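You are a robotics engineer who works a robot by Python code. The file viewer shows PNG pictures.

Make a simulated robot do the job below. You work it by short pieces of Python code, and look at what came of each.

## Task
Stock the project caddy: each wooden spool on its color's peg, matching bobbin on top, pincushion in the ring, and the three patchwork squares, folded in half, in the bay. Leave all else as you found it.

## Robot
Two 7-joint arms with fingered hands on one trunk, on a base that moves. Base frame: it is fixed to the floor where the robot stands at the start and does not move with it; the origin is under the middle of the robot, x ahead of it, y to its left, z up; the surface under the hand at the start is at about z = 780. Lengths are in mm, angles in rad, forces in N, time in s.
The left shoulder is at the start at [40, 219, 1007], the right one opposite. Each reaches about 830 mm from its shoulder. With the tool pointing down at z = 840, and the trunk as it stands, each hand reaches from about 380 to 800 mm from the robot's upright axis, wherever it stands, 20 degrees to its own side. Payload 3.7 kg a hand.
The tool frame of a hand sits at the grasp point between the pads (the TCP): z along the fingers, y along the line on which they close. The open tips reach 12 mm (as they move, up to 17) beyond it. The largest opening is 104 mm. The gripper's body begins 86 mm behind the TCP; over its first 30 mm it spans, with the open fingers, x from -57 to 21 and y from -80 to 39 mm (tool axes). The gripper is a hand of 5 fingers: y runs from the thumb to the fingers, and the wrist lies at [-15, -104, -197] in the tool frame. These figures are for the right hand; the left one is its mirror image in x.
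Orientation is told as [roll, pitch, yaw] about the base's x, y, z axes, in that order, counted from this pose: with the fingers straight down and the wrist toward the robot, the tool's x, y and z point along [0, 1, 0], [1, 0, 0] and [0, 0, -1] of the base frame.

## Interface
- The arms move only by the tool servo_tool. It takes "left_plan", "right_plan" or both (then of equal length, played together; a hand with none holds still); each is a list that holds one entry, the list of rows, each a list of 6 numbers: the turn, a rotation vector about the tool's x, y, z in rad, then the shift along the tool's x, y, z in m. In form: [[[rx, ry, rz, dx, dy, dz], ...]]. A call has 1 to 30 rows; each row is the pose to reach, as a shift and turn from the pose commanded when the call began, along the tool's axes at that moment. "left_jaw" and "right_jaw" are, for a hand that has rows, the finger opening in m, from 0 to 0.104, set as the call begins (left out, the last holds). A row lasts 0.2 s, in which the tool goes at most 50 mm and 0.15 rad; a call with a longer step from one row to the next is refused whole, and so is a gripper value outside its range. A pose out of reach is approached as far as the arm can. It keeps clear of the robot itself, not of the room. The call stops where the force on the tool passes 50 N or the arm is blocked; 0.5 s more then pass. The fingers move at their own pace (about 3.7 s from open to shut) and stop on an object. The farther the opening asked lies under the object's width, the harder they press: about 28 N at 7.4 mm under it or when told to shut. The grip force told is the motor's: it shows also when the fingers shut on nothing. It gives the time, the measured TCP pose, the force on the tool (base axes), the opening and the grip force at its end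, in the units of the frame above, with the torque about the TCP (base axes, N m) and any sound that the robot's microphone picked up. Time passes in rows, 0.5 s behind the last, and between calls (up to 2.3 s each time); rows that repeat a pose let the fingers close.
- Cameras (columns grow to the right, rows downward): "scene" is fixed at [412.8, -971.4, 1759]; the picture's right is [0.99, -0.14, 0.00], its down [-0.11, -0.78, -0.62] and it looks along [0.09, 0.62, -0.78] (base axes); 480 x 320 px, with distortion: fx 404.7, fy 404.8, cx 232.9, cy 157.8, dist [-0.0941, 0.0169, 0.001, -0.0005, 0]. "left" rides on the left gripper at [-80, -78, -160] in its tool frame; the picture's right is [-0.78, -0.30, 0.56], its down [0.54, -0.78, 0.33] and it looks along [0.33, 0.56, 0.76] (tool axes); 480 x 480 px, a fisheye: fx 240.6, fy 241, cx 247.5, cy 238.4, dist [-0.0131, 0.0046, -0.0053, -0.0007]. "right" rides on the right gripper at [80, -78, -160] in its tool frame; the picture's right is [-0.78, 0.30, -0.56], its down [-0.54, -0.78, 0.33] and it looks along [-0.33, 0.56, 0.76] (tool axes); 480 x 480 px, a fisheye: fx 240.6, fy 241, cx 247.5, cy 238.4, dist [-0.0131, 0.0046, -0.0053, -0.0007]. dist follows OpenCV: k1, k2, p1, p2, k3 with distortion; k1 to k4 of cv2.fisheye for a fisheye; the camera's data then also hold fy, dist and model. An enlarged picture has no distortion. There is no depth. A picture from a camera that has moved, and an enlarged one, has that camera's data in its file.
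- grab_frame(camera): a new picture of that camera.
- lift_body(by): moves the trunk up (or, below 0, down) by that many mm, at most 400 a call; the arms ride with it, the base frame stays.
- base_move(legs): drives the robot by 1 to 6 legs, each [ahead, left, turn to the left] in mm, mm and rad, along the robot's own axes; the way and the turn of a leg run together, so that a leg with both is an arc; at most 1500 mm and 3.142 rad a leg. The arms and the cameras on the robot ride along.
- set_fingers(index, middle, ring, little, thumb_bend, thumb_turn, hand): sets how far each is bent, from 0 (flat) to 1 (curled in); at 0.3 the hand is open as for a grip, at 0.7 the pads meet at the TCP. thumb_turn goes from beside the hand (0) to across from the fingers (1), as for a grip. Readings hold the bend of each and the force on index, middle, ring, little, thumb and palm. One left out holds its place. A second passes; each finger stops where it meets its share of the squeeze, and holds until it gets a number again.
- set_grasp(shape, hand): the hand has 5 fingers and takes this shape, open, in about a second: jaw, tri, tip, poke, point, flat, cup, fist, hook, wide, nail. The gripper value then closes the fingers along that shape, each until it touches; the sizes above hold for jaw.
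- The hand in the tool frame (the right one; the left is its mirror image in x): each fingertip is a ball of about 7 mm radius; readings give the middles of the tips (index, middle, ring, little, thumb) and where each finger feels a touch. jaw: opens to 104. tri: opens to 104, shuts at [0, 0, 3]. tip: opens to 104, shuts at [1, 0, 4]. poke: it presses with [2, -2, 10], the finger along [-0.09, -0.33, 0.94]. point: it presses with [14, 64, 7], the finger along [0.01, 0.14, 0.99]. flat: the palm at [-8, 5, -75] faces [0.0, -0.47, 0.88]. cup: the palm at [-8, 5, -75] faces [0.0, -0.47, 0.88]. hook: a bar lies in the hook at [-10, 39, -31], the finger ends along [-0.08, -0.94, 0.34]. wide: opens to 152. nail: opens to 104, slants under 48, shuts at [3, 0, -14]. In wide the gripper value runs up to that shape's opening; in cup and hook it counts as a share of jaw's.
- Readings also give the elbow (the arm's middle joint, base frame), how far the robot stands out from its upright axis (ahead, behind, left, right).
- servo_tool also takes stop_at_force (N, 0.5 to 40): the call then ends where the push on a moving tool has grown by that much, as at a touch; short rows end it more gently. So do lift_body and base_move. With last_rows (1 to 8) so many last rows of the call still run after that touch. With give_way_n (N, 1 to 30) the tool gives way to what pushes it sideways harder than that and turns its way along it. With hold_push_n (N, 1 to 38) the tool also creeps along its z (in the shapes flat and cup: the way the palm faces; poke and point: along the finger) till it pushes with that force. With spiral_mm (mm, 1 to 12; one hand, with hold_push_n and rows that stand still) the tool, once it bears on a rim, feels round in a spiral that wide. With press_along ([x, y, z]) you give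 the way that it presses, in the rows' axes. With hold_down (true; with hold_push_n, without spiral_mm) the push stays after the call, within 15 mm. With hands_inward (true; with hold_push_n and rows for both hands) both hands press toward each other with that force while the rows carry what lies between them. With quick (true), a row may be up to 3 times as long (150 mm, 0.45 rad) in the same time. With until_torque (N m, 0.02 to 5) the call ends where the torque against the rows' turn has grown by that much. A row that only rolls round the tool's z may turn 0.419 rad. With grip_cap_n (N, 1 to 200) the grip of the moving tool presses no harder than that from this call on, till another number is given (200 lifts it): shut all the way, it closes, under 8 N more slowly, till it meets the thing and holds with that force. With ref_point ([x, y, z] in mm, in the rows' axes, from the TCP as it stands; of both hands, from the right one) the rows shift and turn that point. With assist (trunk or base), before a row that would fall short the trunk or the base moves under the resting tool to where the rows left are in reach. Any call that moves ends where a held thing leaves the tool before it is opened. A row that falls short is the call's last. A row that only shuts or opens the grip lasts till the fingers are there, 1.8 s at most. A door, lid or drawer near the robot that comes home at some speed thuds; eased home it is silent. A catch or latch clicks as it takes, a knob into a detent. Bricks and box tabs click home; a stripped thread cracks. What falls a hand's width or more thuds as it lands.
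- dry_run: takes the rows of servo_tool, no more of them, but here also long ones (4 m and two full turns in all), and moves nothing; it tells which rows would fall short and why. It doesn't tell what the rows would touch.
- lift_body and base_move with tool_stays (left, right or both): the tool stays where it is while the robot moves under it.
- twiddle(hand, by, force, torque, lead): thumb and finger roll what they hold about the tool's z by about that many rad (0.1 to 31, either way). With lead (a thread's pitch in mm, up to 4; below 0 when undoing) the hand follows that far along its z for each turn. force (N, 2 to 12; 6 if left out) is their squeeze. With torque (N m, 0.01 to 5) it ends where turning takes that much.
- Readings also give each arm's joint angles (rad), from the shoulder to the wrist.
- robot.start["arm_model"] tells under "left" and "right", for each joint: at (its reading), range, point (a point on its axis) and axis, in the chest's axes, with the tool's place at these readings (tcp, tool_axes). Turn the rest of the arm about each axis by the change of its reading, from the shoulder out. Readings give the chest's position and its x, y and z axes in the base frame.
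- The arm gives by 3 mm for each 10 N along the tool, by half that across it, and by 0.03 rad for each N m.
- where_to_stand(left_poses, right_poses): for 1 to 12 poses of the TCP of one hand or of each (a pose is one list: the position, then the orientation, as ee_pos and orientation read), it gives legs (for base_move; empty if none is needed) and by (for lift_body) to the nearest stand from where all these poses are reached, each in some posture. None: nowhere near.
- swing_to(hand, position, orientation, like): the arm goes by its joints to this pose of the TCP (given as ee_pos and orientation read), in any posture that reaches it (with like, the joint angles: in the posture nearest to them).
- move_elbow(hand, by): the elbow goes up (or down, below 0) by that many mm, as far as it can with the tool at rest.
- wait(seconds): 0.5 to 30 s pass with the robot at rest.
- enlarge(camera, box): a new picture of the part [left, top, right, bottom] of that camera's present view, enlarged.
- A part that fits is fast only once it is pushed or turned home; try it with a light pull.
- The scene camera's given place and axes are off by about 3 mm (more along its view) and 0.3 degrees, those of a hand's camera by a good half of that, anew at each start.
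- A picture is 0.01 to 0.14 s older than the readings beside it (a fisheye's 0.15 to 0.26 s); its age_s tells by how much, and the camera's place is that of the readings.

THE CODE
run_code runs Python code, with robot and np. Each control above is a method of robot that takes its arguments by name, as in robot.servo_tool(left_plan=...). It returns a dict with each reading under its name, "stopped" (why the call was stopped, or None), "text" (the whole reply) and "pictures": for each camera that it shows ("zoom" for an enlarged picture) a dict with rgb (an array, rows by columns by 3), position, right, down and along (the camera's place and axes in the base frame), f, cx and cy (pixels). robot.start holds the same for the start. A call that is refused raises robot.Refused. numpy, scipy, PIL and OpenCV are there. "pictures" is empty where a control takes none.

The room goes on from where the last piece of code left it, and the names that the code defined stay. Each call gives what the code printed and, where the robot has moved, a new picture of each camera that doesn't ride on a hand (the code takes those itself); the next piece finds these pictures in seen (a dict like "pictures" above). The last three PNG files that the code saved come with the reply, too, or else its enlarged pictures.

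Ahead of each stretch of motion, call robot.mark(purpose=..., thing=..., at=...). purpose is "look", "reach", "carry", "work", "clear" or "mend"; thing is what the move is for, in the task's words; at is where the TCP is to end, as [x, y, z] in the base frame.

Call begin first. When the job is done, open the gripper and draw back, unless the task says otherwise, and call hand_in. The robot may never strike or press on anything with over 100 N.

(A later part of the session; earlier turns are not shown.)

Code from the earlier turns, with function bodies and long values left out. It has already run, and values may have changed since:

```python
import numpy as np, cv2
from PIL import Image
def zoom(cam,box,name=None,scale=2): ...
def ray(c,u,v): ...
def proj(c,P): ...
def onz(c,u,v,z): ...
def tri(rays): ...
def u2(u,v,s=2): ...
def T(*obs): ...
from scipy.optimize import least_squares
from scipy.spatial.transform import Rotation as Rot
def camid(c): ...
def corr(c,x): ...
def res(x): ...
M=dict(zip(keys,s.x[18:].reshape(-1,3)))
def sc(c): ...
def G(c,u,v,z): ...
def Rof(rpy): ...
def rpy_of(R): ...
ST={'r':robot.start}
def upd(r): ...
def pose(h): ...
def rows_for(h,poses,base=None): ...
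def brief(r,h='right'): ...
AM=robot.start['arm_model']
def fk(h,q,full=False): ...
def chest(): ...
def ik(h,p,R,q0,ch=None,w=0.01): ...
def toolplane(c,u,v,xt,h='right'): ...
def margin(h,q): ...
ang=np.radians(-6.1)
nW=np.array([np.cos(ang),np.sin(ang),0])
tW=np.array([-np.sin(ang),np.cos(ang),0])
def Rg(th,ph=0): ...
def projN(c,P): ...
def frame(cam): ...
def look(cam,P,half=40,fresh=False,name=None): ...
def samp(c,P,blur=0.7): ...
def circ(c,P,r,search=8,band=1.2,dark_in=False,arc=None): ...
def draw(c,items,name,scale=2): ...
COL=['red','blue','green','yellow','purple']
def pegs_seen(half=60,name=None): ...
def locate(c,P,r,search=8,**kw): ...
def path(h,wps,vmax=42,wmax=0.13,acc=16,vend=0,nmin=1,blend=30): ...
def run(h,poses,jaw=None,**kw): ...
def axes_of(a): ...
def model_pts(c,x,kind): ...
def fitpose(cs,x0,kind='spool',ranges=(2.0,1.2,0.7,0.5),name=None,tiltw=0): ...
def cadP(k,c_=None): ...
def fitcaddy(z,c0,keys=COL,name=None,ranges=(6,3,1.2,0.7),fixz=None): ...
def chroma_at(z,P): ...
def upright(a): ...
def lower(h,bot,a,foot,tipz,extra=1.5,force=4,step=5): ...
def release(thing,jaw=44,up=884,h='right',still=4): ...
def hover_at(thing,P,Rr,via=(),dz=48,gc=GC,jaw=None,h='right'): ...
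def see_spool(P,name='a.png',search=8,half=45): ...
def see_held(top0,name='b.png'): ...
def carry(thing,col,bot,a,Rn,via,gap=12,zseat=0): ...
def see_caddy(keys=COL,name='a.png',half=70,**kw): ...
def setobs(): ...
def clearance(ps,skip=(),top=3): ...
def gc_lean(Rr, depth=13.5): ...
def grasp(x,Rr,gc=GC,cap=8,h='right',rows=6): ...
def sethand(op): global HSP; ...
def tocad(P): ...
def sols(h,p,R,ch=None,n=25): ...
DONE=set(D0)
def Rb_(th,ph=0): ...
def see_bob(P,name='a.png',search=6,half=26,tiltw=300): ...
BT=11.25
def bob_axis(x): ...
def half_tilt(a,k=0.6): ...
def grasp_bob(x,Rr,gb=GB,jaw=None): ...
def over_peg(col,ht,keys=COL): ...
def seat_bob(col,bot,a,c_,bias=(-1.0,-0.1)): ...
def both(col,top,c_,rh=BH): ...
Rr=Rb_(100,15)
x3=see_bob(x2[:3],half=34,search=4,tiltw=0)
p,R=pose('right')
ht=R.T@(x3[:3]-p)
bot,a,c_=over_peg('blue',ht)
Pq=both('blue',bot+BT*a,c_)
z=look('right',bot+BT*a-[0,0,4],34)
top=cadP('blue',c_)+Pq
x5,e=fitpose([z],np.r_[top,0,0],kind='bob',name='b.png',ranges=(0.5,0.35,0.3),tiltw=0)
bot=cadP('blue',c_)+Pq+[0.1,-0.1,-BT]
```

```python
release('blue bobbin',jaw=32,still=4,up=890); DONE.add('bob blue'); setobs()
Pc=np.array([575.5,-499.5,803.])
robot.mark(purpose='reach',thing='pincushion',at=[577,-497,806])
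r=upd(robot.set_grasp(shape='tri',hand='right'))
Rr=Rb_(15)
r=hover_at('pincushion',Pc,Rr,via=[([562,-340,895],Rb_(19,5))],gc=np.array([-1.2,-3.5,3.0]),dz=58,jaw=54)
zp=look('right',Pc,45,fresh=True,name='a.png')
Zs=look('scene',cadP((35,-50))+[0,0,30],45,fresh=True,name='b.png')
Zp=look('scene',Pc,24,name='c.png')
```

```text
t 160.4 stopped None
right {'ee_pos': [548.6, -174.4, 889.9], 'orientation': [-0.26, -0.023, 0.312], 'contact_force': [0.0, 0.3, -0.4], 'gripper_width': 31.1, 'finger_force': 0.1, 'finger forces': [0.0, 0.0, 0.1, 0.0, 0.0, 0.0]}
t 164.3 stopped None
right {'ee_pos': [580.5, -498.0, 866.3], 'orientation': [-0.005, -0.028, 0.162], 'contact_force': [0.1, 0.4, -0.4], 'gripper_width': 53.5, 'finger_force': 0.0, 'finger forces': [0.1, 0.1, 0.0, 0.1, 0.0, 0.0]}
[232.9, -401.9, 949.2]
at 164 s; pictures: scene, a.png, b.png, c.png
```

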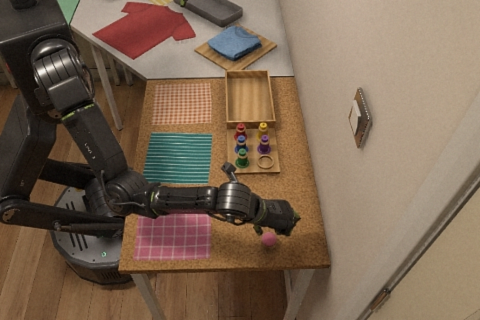

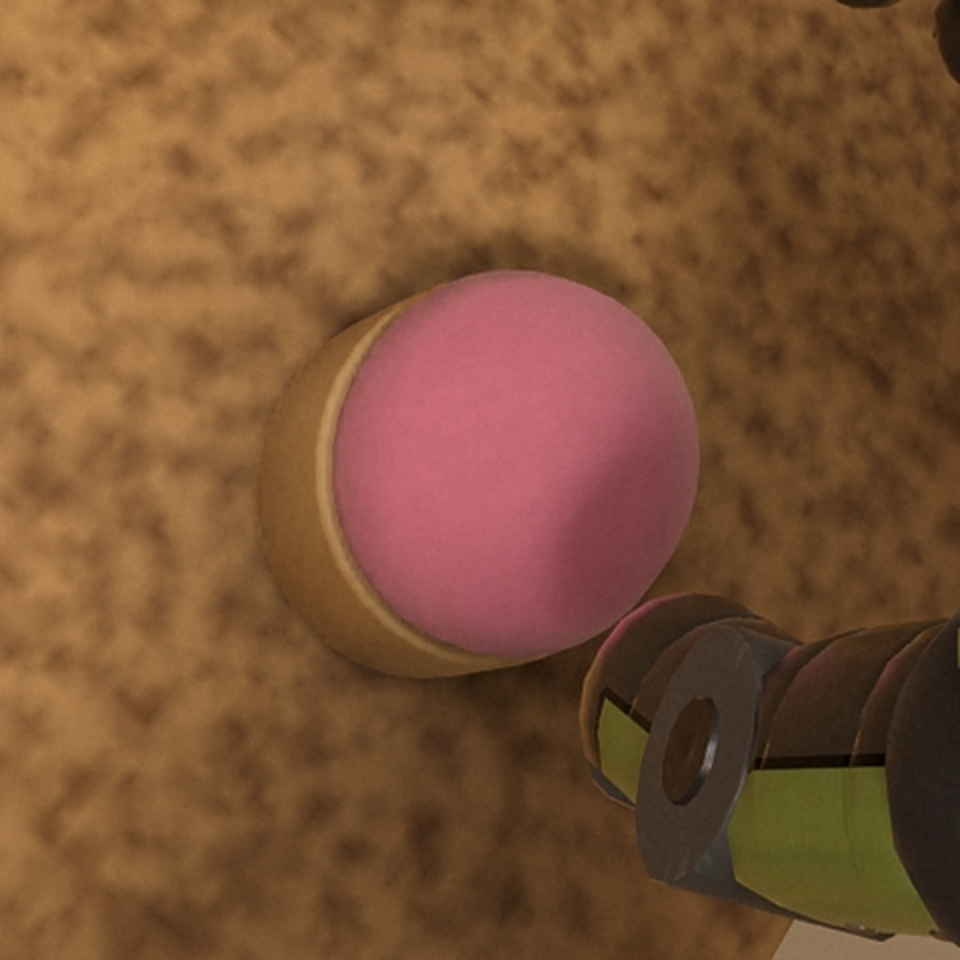

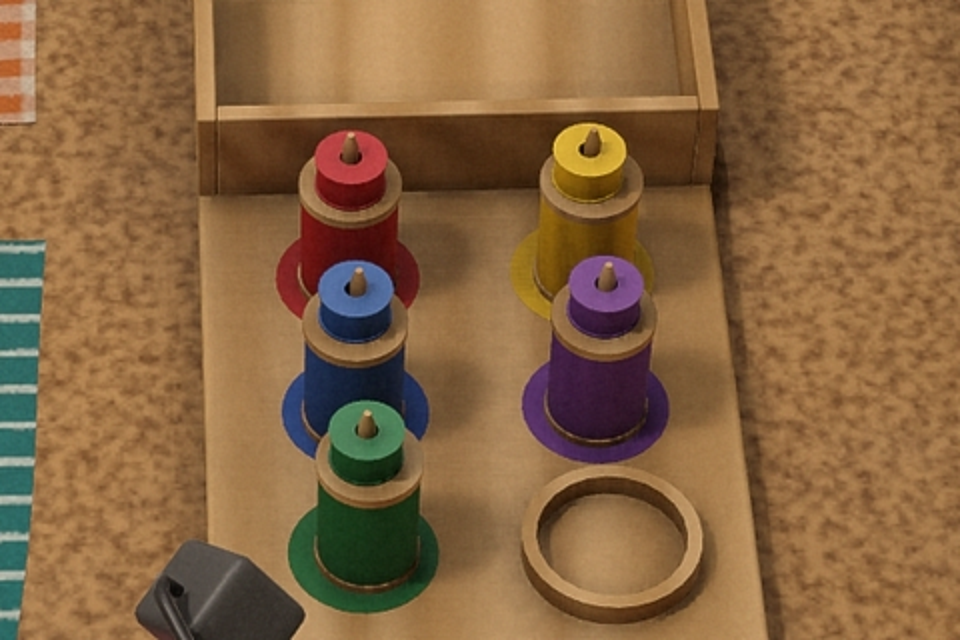

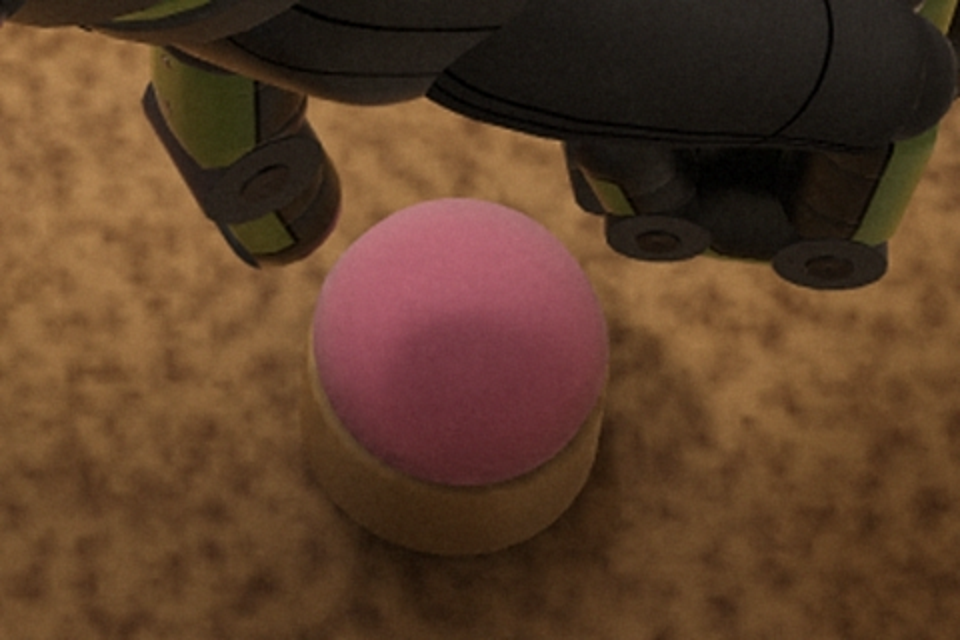

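```python
def cfit(c,uvs,z,r=None):
    pts=np.array([onz(c,*u2(*uv),z)[:2] for uv in uvs]); x0=np.r_[pts.mean(0),20]
    f=least_squares(lambda x:np.linalg.norm(pts-x[:2],axis=1)-(r or x[2]),x0); return f.x,np.abs(f.fun).max()
B=[(300,366),(273,420),(260,490),(270,556),(300,616),(350,661),(420,678)]; Tp=[(390,311),(346,360),(322,420),(316,480),(330,545),(365,604),(420,646)]
print('hand bottom',cfit(zp,B,783.7))
for h_ in(16,18,20,22): print(h_,cfit(zp,Tp,783.7+h_))
print('scene bottom',cfit(sc(Zp),[(304,430),(325,487),(380,536),(455,555),(530,538),(580,492),(601,430)],781))
Rg_=circ(sc(Zs),M['ring'],21.8,search=3,band=1.2); print('ring in',Rg_, circ(sc(Zs),M['ring'],26,search=3,band=1.2))
cb,_=cfit(zp,B,783.7); 
xs=[(np.r_[cb[:2],783.7+h_],cb[2],col) for h_,col in((0,(0,255,0)),(18,(0,255,255)))]
draw(zp,xs,'a.png');
```

```text
hand bottom (array([ 573.31, -500.11,   20.49]), np.float64(0.24047254091991022))
16 (array([ 573.  , -499.79,   19.89]), np.float64(0.05952460848280339))
18 (array([ 572.23, -499.19,   19.71]), np.float64(0.058994086098302034))
20 (array([ 571.46, -498.59,   19.53]), np.float64(0.05846356375461781))
22 (array([ 570.69, -497.99,   19.36]), np.float64(0.0579330414021868))
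scene bottom (array([ 572.11, -498.85,   20.01]), np.float64(0.12944759865358435))
ring in (array([ 611.28, -240.35,  799.81]), np.float64(21.386766116186703), 0.07020075780044621) (array([ 611.27, -240.29,  799.81]), np.float64(25.612713685251997), 0.09163978846590481)
at 164 s; pictures: a.png
```

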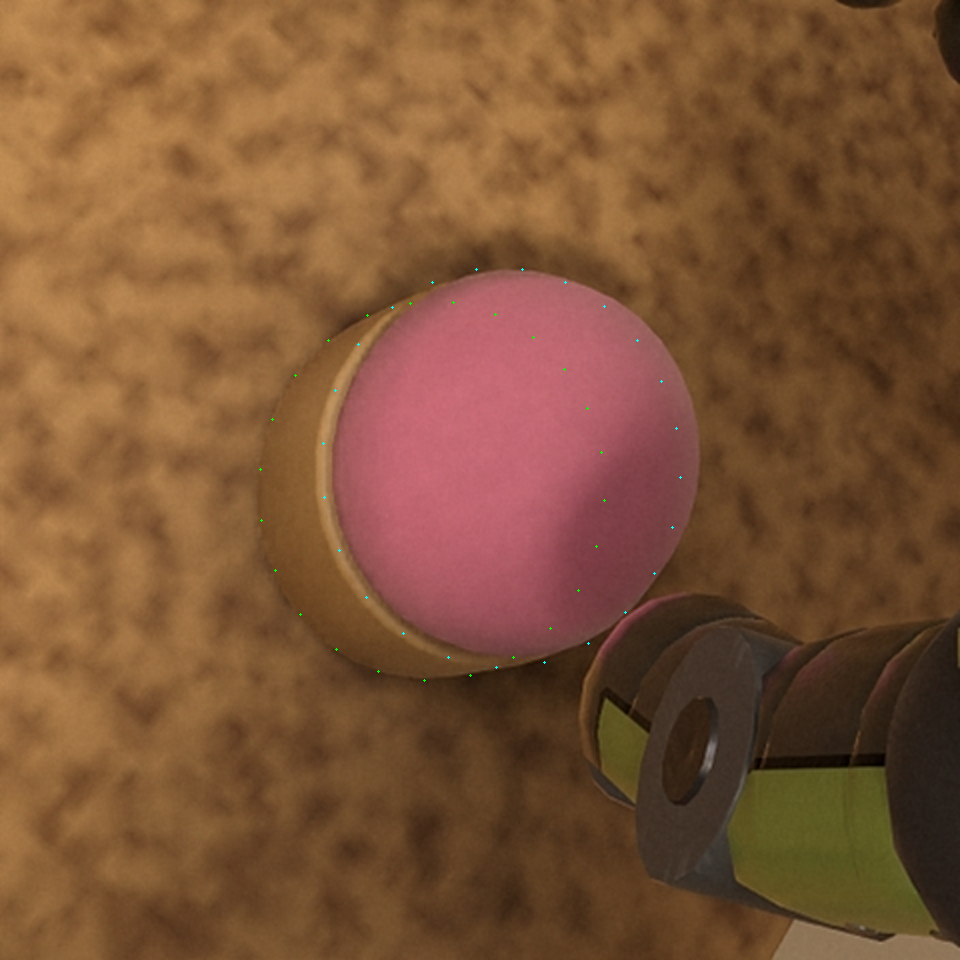

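```python
Pc=np.array([572.9,-499.8,783.7+13.3])
gcp=np.array([-1.3,-3.3,3.3])
robot.mark(purpose='reach',thing='pincushion',at=list(map(float,Pc-Rr@gcp)))
grasp(np.r_[Pc,0,0],Rr,gcp,cap=7,rows=6); print(ST['r']['right_fingertips'])
zp=look('right',Pc,48,fresh=True,name='a.png')
```

```text
t 166.0 stopped None
right {'ee_pos': [575.0, -497.3, 799.7], 'orientation': [0.003, -0.026, 0.155], 'contact_force': [0.1, 0.4, -0.3], 'gripper_width': 53.5, 'finger_force': 0.1, 'finger forces': [0.0, 0.0, 0.0, 0.0, 0.1, 0.0]}
t 167.7 stopped None
right {'ee_pos': [576.5, -498.6, 800.0], 'orientation': [0.004, -0.028, 0.155], 'contact_force': [-0.2, 0.4, -0.2], 'gripper_width': 34.2, 'finger_force': 6.4, 'finger forces': [3.0, 3.4, 0.1, 0.0, 6.3, 0.1]}
   > right_touch: [[7.2, 18.3, 3.6], [-6.8, 17.5, 4.1], -, -, [0.2, -19.6, 3.7]]
[[8.3, 23.6, 3.8], [-8.5, 22.1, 3.9], [-25.2, -7.0, -60.2], [-35.7, -7.7, -66.5], [-0.1, -25.1, 3.9]]
at 168 s; pictures: scene, a.png
```

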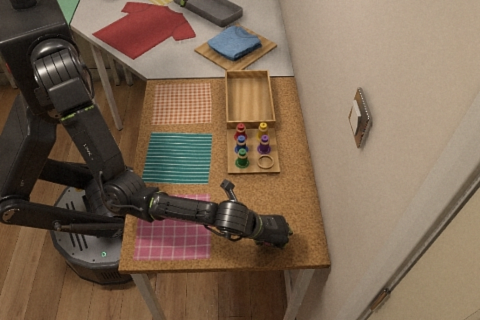

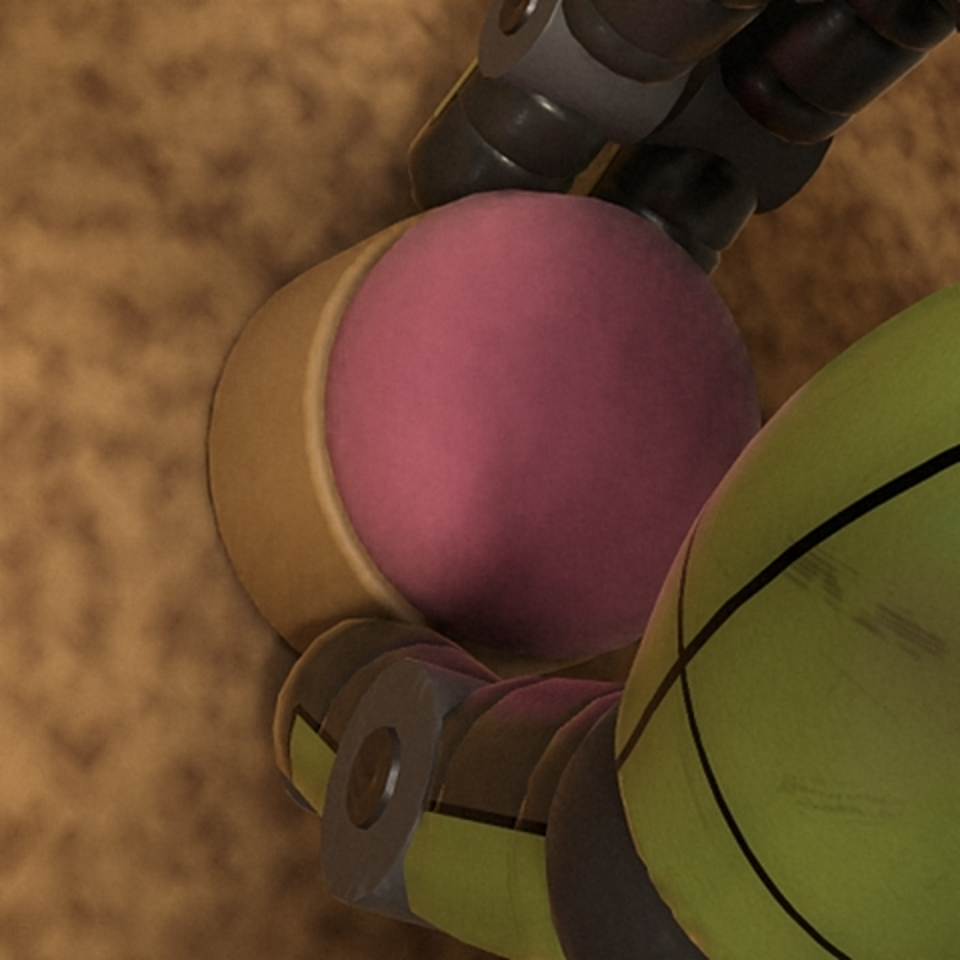

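```python
Bh=[(272,296),(232,350),(212,410),(208,460),(216,520),(245,590),(295,648)]
cb,e=cfit(zp,Bh,783.7,r=20); print(cb,e,cfit(zp,Bh,783.7)); p,R=pose('right'); hb=R.T@(np.r_[cb[:2],783.7]-p); print(hb); zp0=zp; pR0=(p,R)
Rn=Rb_(22); ring=cadP((70,-106.3)); seat=ring-Rn@hb; sethand(54)
print(clearance([(seat+[0,0,d],Rn) for d in(2,15,30,45)],top=4))
robot.mark(purpose='carry',thing='pincushion',at=list(map(float,seat)))
ps=path('right',[(p+[0,0,42],R),(seat+[-6,-50,42],Rn),(seat+[0,-8,32],Rn),(seat+[0,0,24],Rn)]); ps+=[ps[-1]]*2
print(clearance(ps,skip=['cushion'],top=3))
r=run('right',ps)
p,R=pose('right'); zp=look('right',p+R@hb+[0,0,-4],52,fresh=True)
c_=see_caddy(COL,half=70,name='b.png')
rg_=circ(zp,cadP((70,-106.3),c_)+[0,0,8],21.4,search=2.5,arc=(2.0,4.0)); print(rg_,cadP((70,-106.3),c_))
draw(zp,[(cadP((70,-106.3),c_)+[0,0,8],21.4,(0,255,255)),(cadP((70,-106.3),c_)+[0,0,8],25.5,(0,255,255)),(cadP((70,-106.3),c_),25.5,(255,0,255)),(p+R@hb,20,(0,255,0)),(p+R@hb+[0,0,16],20,(0,255,0))],'a.png')
Zs=look('scene',ring+[0,0,20],27,fresh=True,name='c.png')
print('ring - bottom',cadP((70,-106.3),c_)-(p+R@hb))
```

```text
[ 573.92 -498.92   20.  ] 0.05312498978848623 (array([ 573.89, -498.89,   19.96]), np.float64(0.053737001872654844))
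[ 0.01 -3.06 16.22]
[(8.3, 'sp green', 'th IP'), (11.8, 'bob green', 'th MP'), (14.0, 'peg green', 'th MP'), (17.0, 'table', 'th tip')]
[(13.3, 'bob green', 'th IP'), (14.8, 'sp green', 'th IP'), (18.9, 'table', 'th tip')]
t 170.3 stopped None
right {'ee_pos': [614.7, -240.1, 832.5], 'orientation': [-0.005, -0.019, 0.278], 'contact_force': [-0.3, 0.5, -0.3], 'gripper_width': 34.2, 'finger_force': 7.1, 'finger forces': [2.7, 3.7, 0.0, 0.1, 6.1, 0.1]}
   > right_touch: [[7.0, 16.9, 3.4], [-6.5, 18.0, 2.3], -, -, [-0.1, -20.8, 3.6]]
caddy [ 553.56 -128.63  795.6 ] -6.2 0.1 {'red': 47, 'blue': 43, 'green': 29, 'yellow': 53, 'purple': 47}
(array([ 611.24, -241.5 ,  803.6 ]), np.float64(21.186182248343016), 0.056415830186402616) [ 611.67 -241.87  795.6 ]
ring - bottom [ -0.4   -0.95 -20.63]
at 170 s; pictures: scene, b.png, a.png, c.png
```

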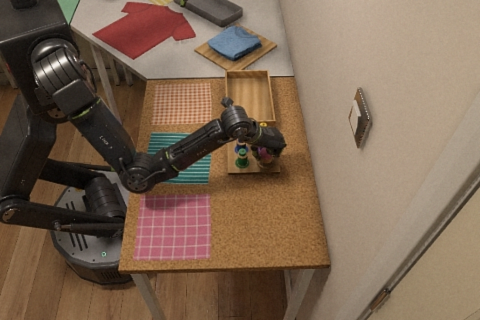

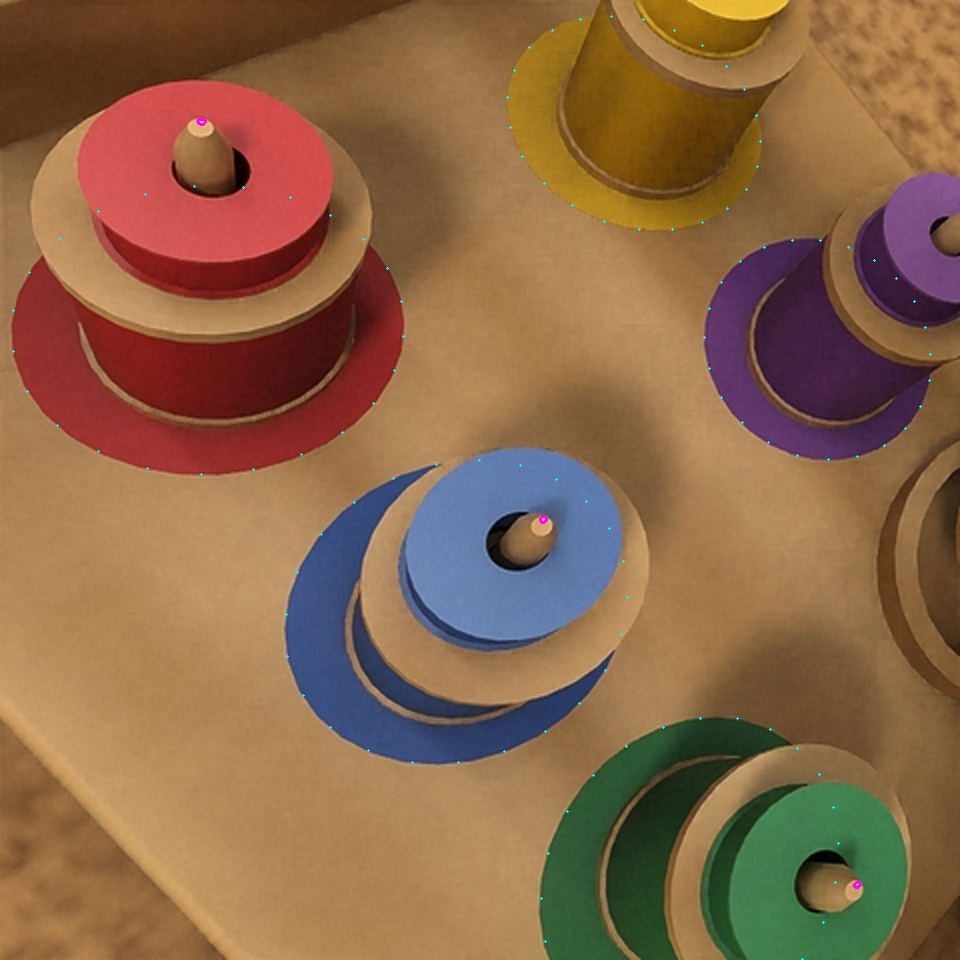

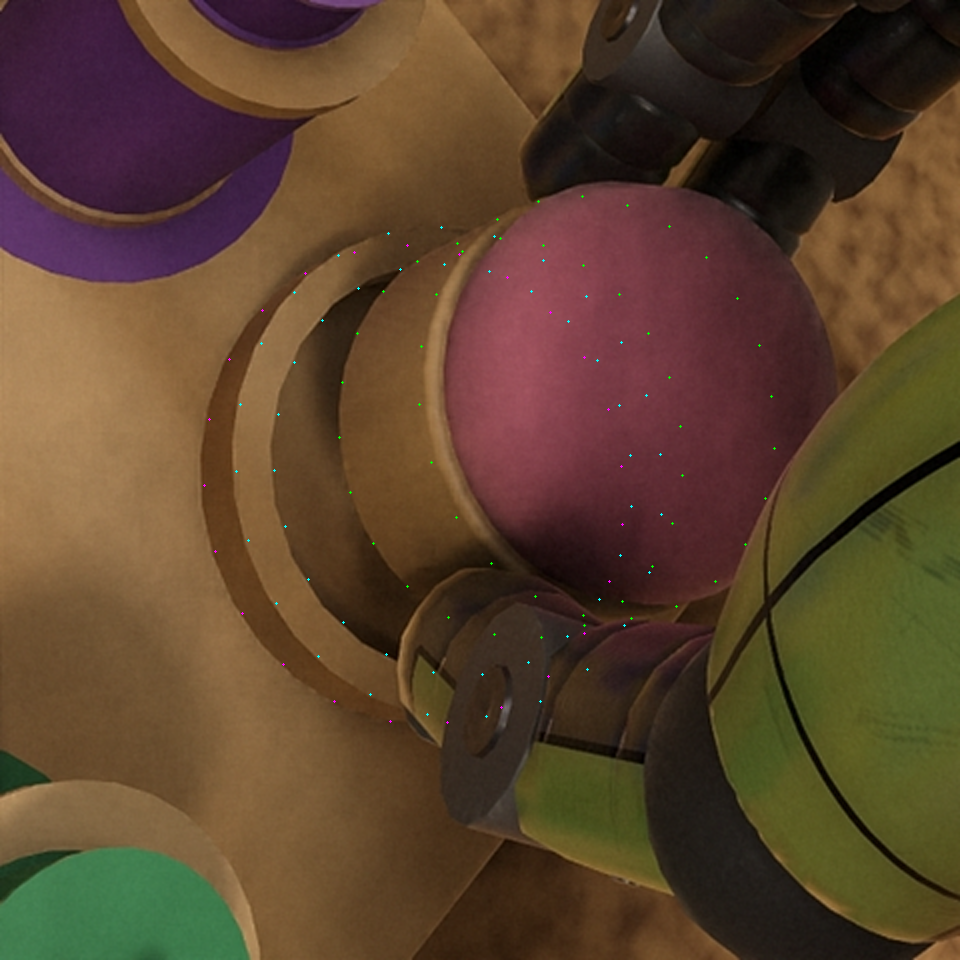

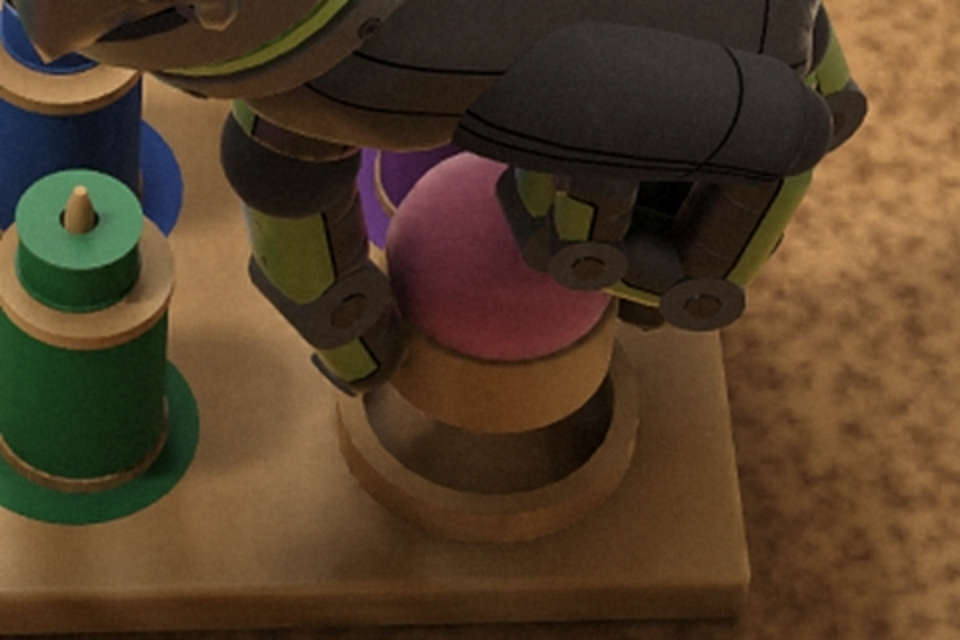

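```python
p,R=pose('right'); bot=p+R@hb; seat=bot+[-1.2,-0.5,0]; seat[2]=c_[2]
ps=[(np.r_[seat[:2],seat[2]+d]-R@hb,R) for d in(16,13,11,9,7,5,3,1.5,0)]
r=run('right',ps,stop_at_force=3); p,R=pose('right'); print(p+R@hb-seat)
zp=look('right',seat+[0,0,8],52,fresh=True,name='a.png'); Zs=look('scene',ring+[0,0,20],27,fresh=True,name='c.png')
```

```text
t 172.9 stopped stopped in row 9 (right hand): the force on the tool changed by as much as was asked; the commanded pose now lies on the row's line, as far along as the tool got
right {'ee_pos': [614.2, -240.9, 814.7], 'orientation': [-0.004, -0.021, 0.278], 'contact_force': [-0.3, 0.7, 1.6], 'gripper_width': 33.3, 'finger_force': 7.1, 'finger forces': [5.4, 3.5, 0.1, 0.0, 6.6, 0.0]}
   > right_touch: [[6.6, 19.6, 6.7], [-7.3, 17.1, 3.6], -, -, [0.6, -20.5, 2.7]]
[ 0.73 -0.28  2.82]
at 173 s; pictures: scene, a.png, c.png
```

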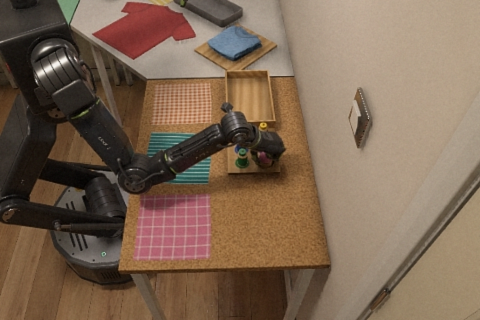

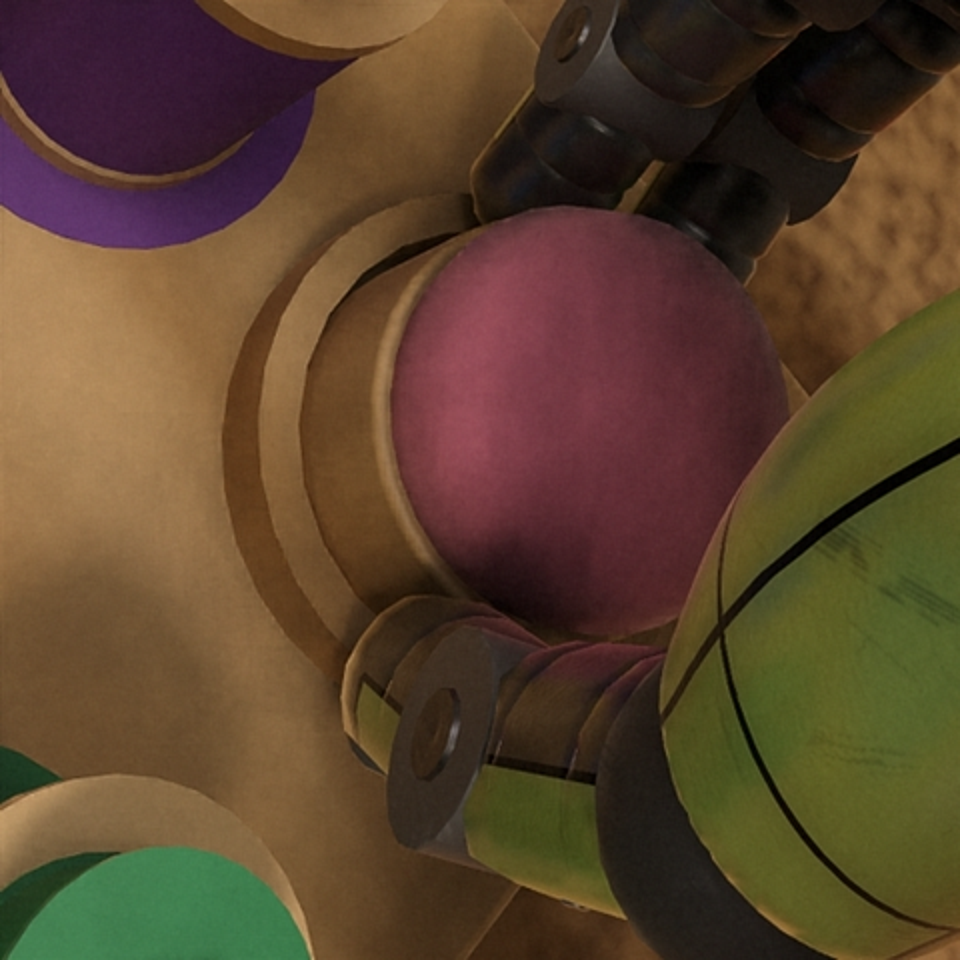

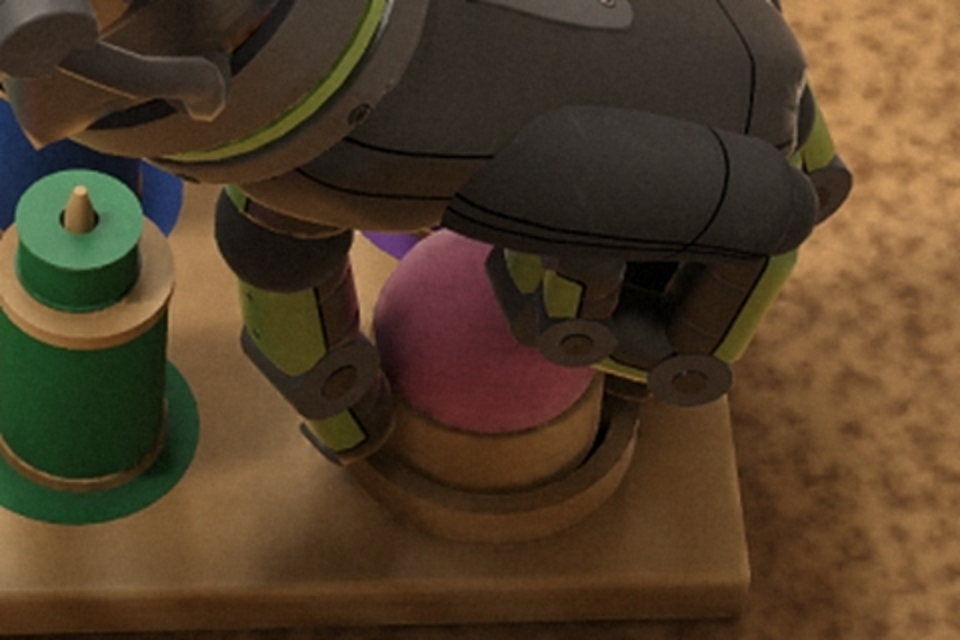

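```python
release('pincushion',jaw=48,still=3,up=890)
Zs=look('scene',cadP((35,-60))+[0,0,30],45,fresh=True,name='b.png')
def NT(n,t,z=0): return nW*n+tW*t+np.array([0,0,z])
def nt(P): return np.array([np.r_[P[:2],0]@nW,np.r_[P[:2],0]@tW])
qR=np.array([0.0,0.6,0.3,2.0,0.6,-1.5,0.0])
print('mirror check',AM['left']['range']==AM['right']['range'],fk('right',qR)[0],fk('left',qR)[0])
for nm,rn,rt,dz,items in [('pink',-20,-250,150,[(366,-376,797),(366,-376,900)]),('pink',-20,-300,150,[(366,-376,797),(366,-376,900)]),('mid',-10,0,150,[(366,-135,797),(366,-135,900),(366,104,797),(366,104,900),(540,98,920),(660,98,900),(640,98,812),(560,98,812)])]:
    ch=(NT(rn,rt,1007+dz),Rot.from_euler('z',ang).as_matrix()); print(nm,rn,rt)
    for n_,t_,z_ in items:
        s=''
        for h,sg in(('right',1),('left',-1)):
            qq,e,er=ik(h,NT(n_,t_-sg*80,z_),Rg(sg*18,-sg*4),qR,ch); el=ch[1]@fk(h,qq,True)[2][3]+ch[0]
            s+=f' | {h} {np.round(qq,2)} e={e:.1f} m={margin(h,qq).min():.2f} elbow {np.round(nt(el))} {el[2]:.0f}'
        print('  ',n_,t_,z_,s)
Zf2=zoom('scene',[125,180,225,270],'c.png')
```

```text
t 175.5 stopped None
right {'ee_pos': [613.5, -240.4, 889.8], 'orientation': [-0.005, -0.019, 0.278], 'contact_force': [-0.1, 0.2, -0.5], 'gripper_width': 48.4, 'finger_force': 0.0, 'finger forces': [0.0, 0.1, 0.0, 0.0, 0.0, 0.0]}
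mirror check True [ 414.34 -409.09 -328.54] [ 414.37  412.39 -330.56]
pink -20 -250
   366 -376 797  | right [-0.06  0.38 -0.04  2.22  0.51 -1.45  0.02] e=0.0 m=0.30 elbow [  21. -584.] 863 | left [ 0.11 -0.13 -0.65  1.98 -0.18 -1.52  0.31] e=0.0 m=0.27 elbow [ 71. -83.] 848
   366 -376 900  | right [ 0.2   0.44 -0.01  2.37  0.65 -1.8   0.19] e=0.0 m=0.15 elbow [  95. -602.] 881 | left [ 0.36 -0.18 -0.68  2.11 -0.11 -1.88  0.37] e=0.0 m=0.12 elbow [143. -99.] 873
pink -20 -300
   366 -376 797  | right [-0.02  0.29 -0.18  2.23  0.35 -1.48  0.09] e=0.0 m=0.28 elbow [  33. -604.] 853 | left [ 0.08 -0.03 -0.56  2.08 -0.08 -1.53  0.25] e=0.0 m=0.37 elbow [  63. -100.] 843
   366 -376 900  | right [ 0.25  0.31 -0.17  2.38  0.48 -1.86  0.23] e=0.0 m=0.13 elbow [ 114. -612.] 870 | left [ 0.34 -0.07 -0.59  2.22 -0.   -1.91  0.33] e=0.0 m=0.09 elbow [ 141. -113.] 866
mid -10 0
   366 -135 797  | right [-0.1   0.4  -0.01  2.24  0.53 -1.43  0.01] e=0.0 m=0.27 elbow [  19. -341.] 866 | left [ 0.09 -0.15 -0.68  1.99 -0.22 -1.52  0.33] e=0.0 m=0.26 elbow [ 75. 162.] 848
   366 -135 900  | right [ 0.16  0.47  0.03  2.4   0.69 -1.79  0.19] e=0.0 m=0.12 elbow [  94. -361.] 882 | left [ 0.34 -0.2  -0.72  2.12 -0.14 -1.89  0.39] e=0.0 m=0.12 elbow [147. 145.] 872
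   366 104 797  | right [ 0.07 -0.08 -0.62  2.07 -0.15 -1.53  0.28] e=0.0 m=0.32 elbow [  68. -181.] 845 | left [-0.07  0.34 -0.11  2.26  0.42 -1.47  0.06] e=0.0 m=0.25 elbow [ 29. 325.] 856
   366 104 900  | right [ 0.33 -0.12 -0.65  2.2  -0.07 -1.91  0.36] e=0.0 m=0.09 elbow [ 146. -166.] 867 | left [ 0.21  0.38 -0.09  2.42  0.57 -1.85  0.23] e=0.0 m=0.10 elbow [110. 337.] 872
   540 98 920  | right [ 0.72 -0.16 -0.41  1.58  0.12 -1.65  0.22] e=0.0 m=0.24 elbow [ 249. -159.] 936 | left [ 0.66  0.23 -0.16  1.75  0.48 -1.7   0.02] e=0.0 m=0.31 elbow [234. 291.] 924
   660 98 900  | right [ 1.04 -0.23 -0.26  0.86  0.15 -1.26  0.08] e=0.0 m=0.18 elbow [ 304. -141.] 1018 | left [ 0.95  0.12 -0.14  1.08  0.4  -1.39 -0.18] e=0.0 m=0.52 elbow [297. 255.] 989
   640 98 812  | right [ 0.86 -0.22 -0.28  0.88  0.11 -1.11  0.06] e=0.0 m=0.18 elbow [ 276. -142.] 972 | left [ 0.77  0.12 -0.14  1.1   0.4  -1.24 -0.22] e=0.0 m=0.52 elbow [263. 255.] 945
   560 98 812  | right [ 0.59 -0.17 -0.38  1.38  0.07 -1.33  0.15] e=0.0 m=0.23 elbow [ 218. -157.] 910 | left [ 0.52  0.19 -0.16  1.55  0.42 -1.39 -0.1 ] e=0.0 m=0.59 elbow [201. 278.] 896
at 176 s; pictures: scene, b.png, c.png
```

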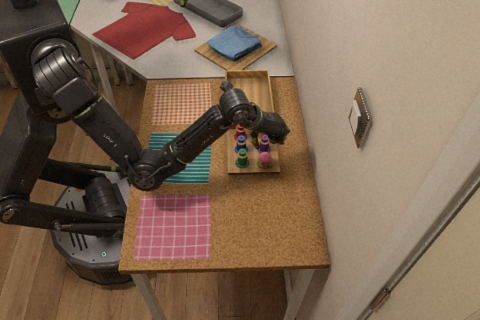

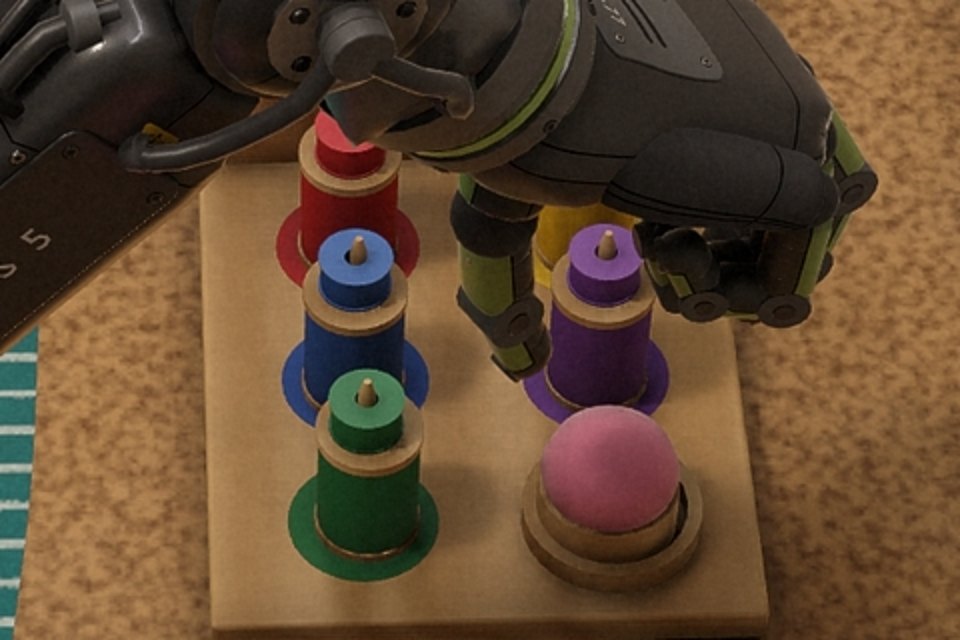

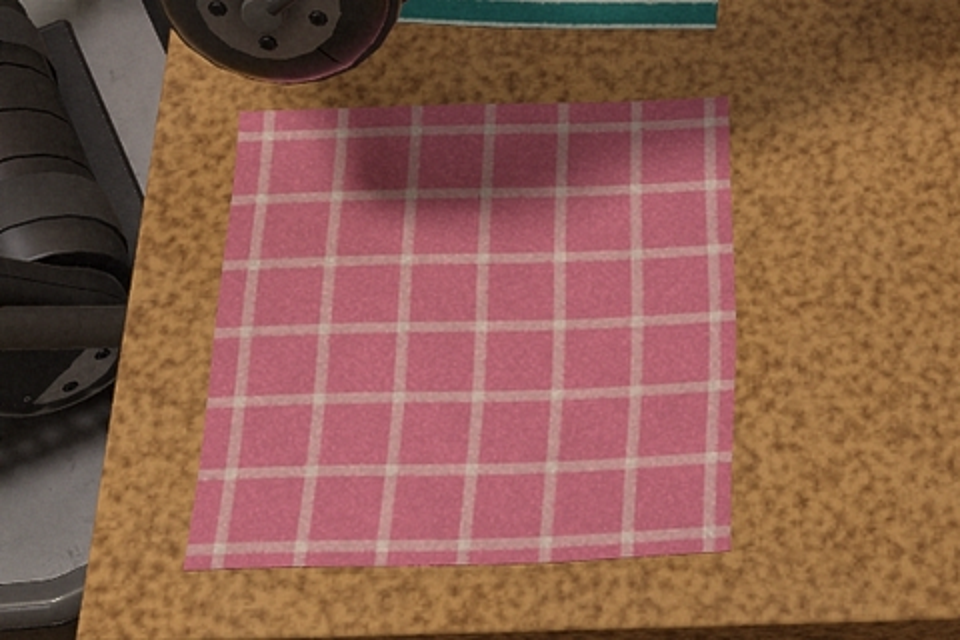

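```python
def leg_to(n,t,hd):
    x,y,h0=ST['r']['robot x, y, heading']; cR=chest()[1]; h0=np.arctan2(cR[1,0],cR[0,0]); d=NT(n,t)[:2]-[x,y]; D=hd-h0
    V=np.eye(2) if abs(D)<1e-6 else np.array([[np.sin(D)/D,-(1-np.cos(D))/D],[(1-np.cos(D))/D,np.sin(D)/D]])
    a=np.linalg.solve(np.array([[np.cos(h0),-np.sin(h0)],[np.sin(h0),np.cos(h0)]])@V,d); return [float(a[0]),float(a[1]),float(D)]
PK=np.array([G(Zf2,*p,781.5) for p in[(239,112),(729,96),(731,550),(184,571)]]); print(PK,[np.linalg.norm(PK[i]-PK[i-1]).round(1) for i in range(4)],[nt(p) for p in PK])
robot.mark(purpose='reach',thing='pink patchwork square',at=[324.,-412.,797.])
lg=leg_to(-40,-320,ang); print(lg)
r=upd(robot.base_move(legs=[lg])); print(r['text'])
L3=frame('left'); Image.fromarray(L3['rgb']).resize((960,960),Image.BICUBIC).save('a.png')
```

```text
[[ 233.86 -301.81  781.5 ]
 [ 433.81 -321.59  781.5 ]
 [ 414.22 -520.39  781.5 ]
 [ 214.9  -501.08  781.5 ]] [np.float64(200.2), np.float64(200.9), np.float64(199.8), np.float64(200.3)] [array([ 264.61, -275.25]), array([ 465.53, -273.67]), array([ 467.17, -473.43]), array([ 266.93, -475.41])]
[-113.2919848972155, -303.9753045710204, -0.4558255896301494]
t: 178.2
left_ee_pos: [395.3, -418.9, 1144.1]
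left_orientation: [0.002, 0.003, -0.108]
left_contact_force: [-0.1, -0.5, 0.1]
left_ft_torque: [0.07, 0.01, 0.04]
left_gripper_width: 103.6
left_finger_force: 0.1
left_shape: jaw
left_bend: [0.3, 0.3, 0.3, 0.3, 0.3, 0.97]
left_finger forces: [0.0, 0.2, 0.0, 0.0, 0.0, 0.0]
left_fingertips: [[-6.0, 58.3, 2.9], [10.5, 59.0, 3.6], [28.3, 59.8, -0.3], [43.5, 57.1, -19.3], [-0.3, -59.5, 1.8]]
left_joint angles: [1.936, 0.122, -1.388, 1.555, 1.288, -1.705, 1.384]
left_elbow: [284.0, -104.0, 1271.9]
right_ee_pos: [373.0, -792.9, 889.4]
right_orientation: [-0.003, -0.019, -0.175]
right_contact_force: [0.1, 0.1, -0.4]
right_ft_torque: [-0.02, 0.0, 0.0]
right_gripper_width: 48.4
right_finger_force: 0.1
right_shape: tri
right_bend: [0.51, 0.52, 0.95, 0.96, 0.52, 1.0]
right_finger forces: [0.1, 0.0, 0.0, 0.0, 0.0, 0.1]
right_fingertips: [[9.2, 31.3, 3.2], [-8.4, 30.7, 4.4], [-25.0, -7.4, -55.1], [-36.3, -8.3, -61.3], [0.3, -32.2, 2.0]]
right_joint angles: [0.367, 0.541, 0.307, 1.785, 0.545, -1.611, -0.094]
right_elbow: [40.0, -708.8, 910.9]
trunk travel left (down, up): [-392.0, 79.0]
robot x, y, heading: [-76.2, -308.6, -0.105]
stands out: [560.0, 350.0, 290.0, 500.0]
chest position: [-71.6, -310.5, 1155.0]
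chest axes: [[0.9948, -0.1023, -0.0018], [0.1023, 0.9947, 0.0027], [0.0015, -0.0029, 1.0]]
at 178 s; pictures: scene, a.png
```

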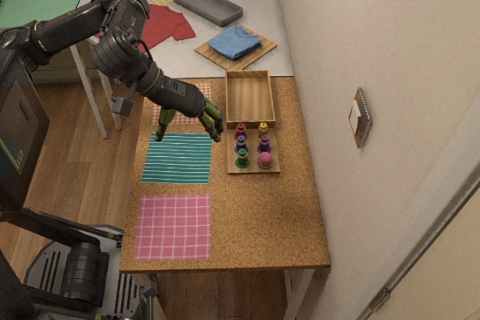

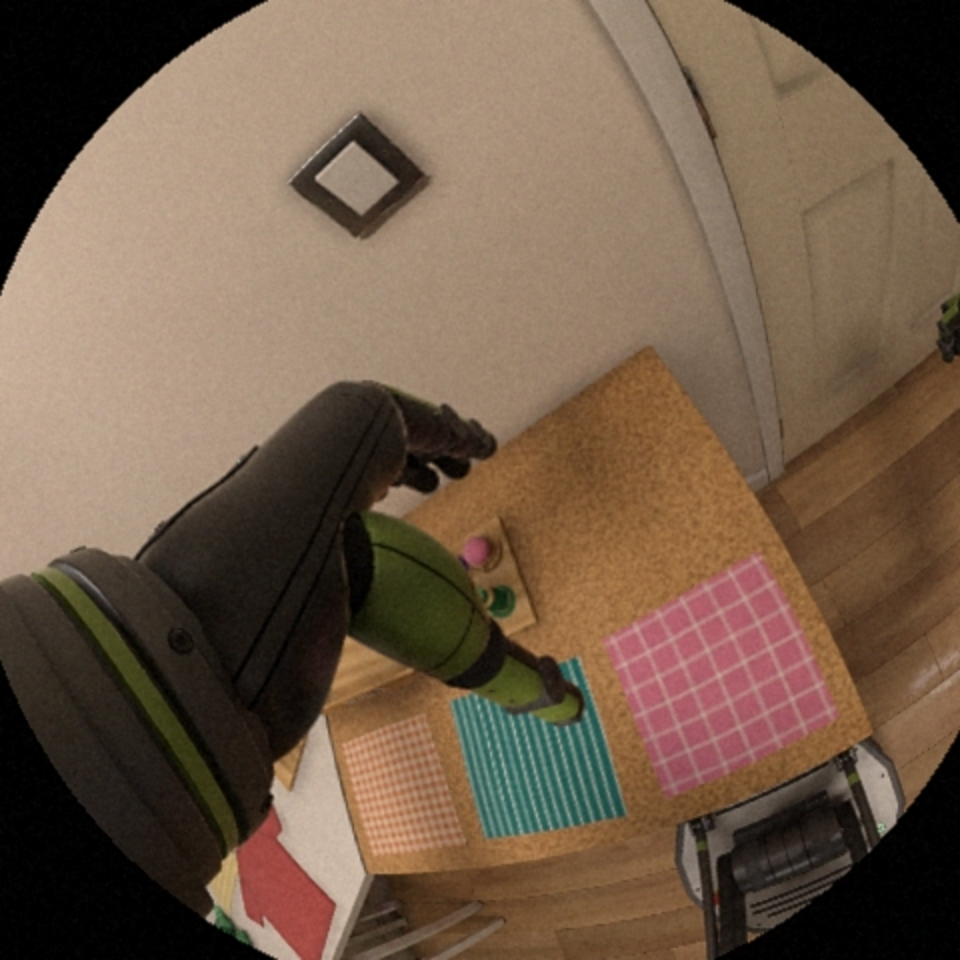

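```python
ALPHA,LEAN=18,4
def Rc_(h,psi=0,pitch=0):
    sg=1 if h=='right' else -1
    return Rot.from_rotvec(tW*np.radians(pitch)).as_matrix()@Rg(psi+sg*ALPHA,-sg*LEAN)@Rot.from_euler('x',np.radians(1.5)).as_matrix()
def pinch_pts(K,inb=20):
    # K: near-left, far-left, far-right, near-right
    l=(K[0]+K[1])/2; r_=(K[2]+K[3])/2; d=(l-r_)/np.linalg.norm(l-r_); psi=np.degrees(np.arctan2(-d[0],d[1])-ang)
    return {'left':l-inb*d,'right':r_+inb*d},psi
def run2(pl,pr,jaw=None,dry=True,**kw):
    n=max(len(pl),len(pr)); pl=pl+[pl[-1]]*(n-len(pl)); pr=pr+[pr[-1]]*(n-len(pr))
    a=dict(left_plan=[rows_for('left',pl)],right_plan=[rows_for('right',pr)])
    if dry:
        t=robot.dry_run(**a)['text']
        if 'short' in t: print(t); raise Exception('reach')
    if jaw is not None: a.update(left_jaw=jaw/1000,right_jaw=jaw/1000)
    r=upd(robot.servo_tool(**a,**kw)); brief(r,['left','right'])
    for line in r['text'].split('\n'):
        if any(w in line for w in('sound','heard','short','thud','click','touch','push')): print('   >',line)
    return r
PP,psi=pinch_pts(PK); print(PP,psi)
robot.mark(purpose='reach',thing='pink patchwork square',at=[float(PP['left'][0]),float(PP['left'][1]),797.])
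r=upd(robot.set_grasp(shape='tri',hand='left'))
tl=np.r_[PP['left'][:2],885.]; Rl=Rc_('left',psi)
qq,e,er=ik('left',tl,Rl,np.array([0.3,0.35,-0.35,2.1,0.3,-1.6,0.2])); print(qq,e,chest()[1]@fk('left',qq,True)[2][3]+chest()[0])
r=upd(robot.swing_to(hand='left',position=list(map(float,tl)),orientation=list(map(float,rpy_of(Rl))),like=list(map(float,qq)))); brief(r,'left'); print(r['left_joint angles'],r['left_elbow'])
pr=path('right',[(np.r_[PP['right'][:2],870.]+[4,-50,0],Rc_('right',psi-5)),(np.r_[PP['right'][:2],830.],Rc_('right',psi))]); pr+=[pr[-1]]*2
pl=path('left',[(np.r_[PP['left'][:2],830.],Rl)],nmin=len(pr)-2)
r=run2(pl,pr,jaw=38); print(r['left_elbow'],r['right_elbow'])
def views(extra=None):
    ims=[Image.fromarray(frame(c)['rgb']).resize((720,720),Image.BICUBIC) for c in('left','right')]
    im=Image.new('RGB',(1440,720)); im.paste(ims[0],(0,0)); im.paste(ims[1],(720,0)); im.save('a.png')
views(); Zs=look('scene',[324,-412,880],70,fresh=True,name='b.png')
```

```text
{'left': array([ 331.91, -331.6 ,  781.5 ]), 'right': array([ 316.49, -490.83,  781.5 ])} 0.56777206047521
[ 0.4   0.04 -0.58  2.17  0.13 -1.86  0.41] 0.0023786811282633237 [ 128.94 -107.09  869.39]
t 182.8 stopped None
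left {'ee_pos': [331.8, -331.6, 885.0], 'orientation': [-0.072, 0.028, -0.417], 'contact_force': [0.3, 0.1, -0.3], 'gripper_width': 101.9, 'finger_force': 0.0, 'finger forces': [0.1, 0.0, 0.0, 0.1, 0.0, 0.0]}
[0.565, 0.244, -0.761, 2.169, 0.34, -1.799, 0.682] [173.2, -48.9, 900.0]
t 185.9 stopped None
left {'ee_pos': [331.6, -331.4, 830.4], 'orientation': [-0.07, 0.023, -0.409], 'contact_force': [0.1, 0.1, 0.0], 'gripper_width': 36.7, 'finger_force': 0.0, 'finger forces': [0.0, 0.0, 0.1, 0.1, 0.0, 0.0]}
right {'ee_pos': [315.6, -490.6, 830.5], 'orientation': [0.072, 0.028, 0.22], 'contact_force': [0.2, 0.3, -0.5], 'gripper_width': 38.9, 'finger_force': 0.1, 'finger forces': [0.1, 0.0, 0.1, 0.1, 0.0, 0.0]}
[144.1, -32.0, 884.9] [0.1, -601.0, 851.0]
at 186 s; pictures: scene, a.png, b.png
```

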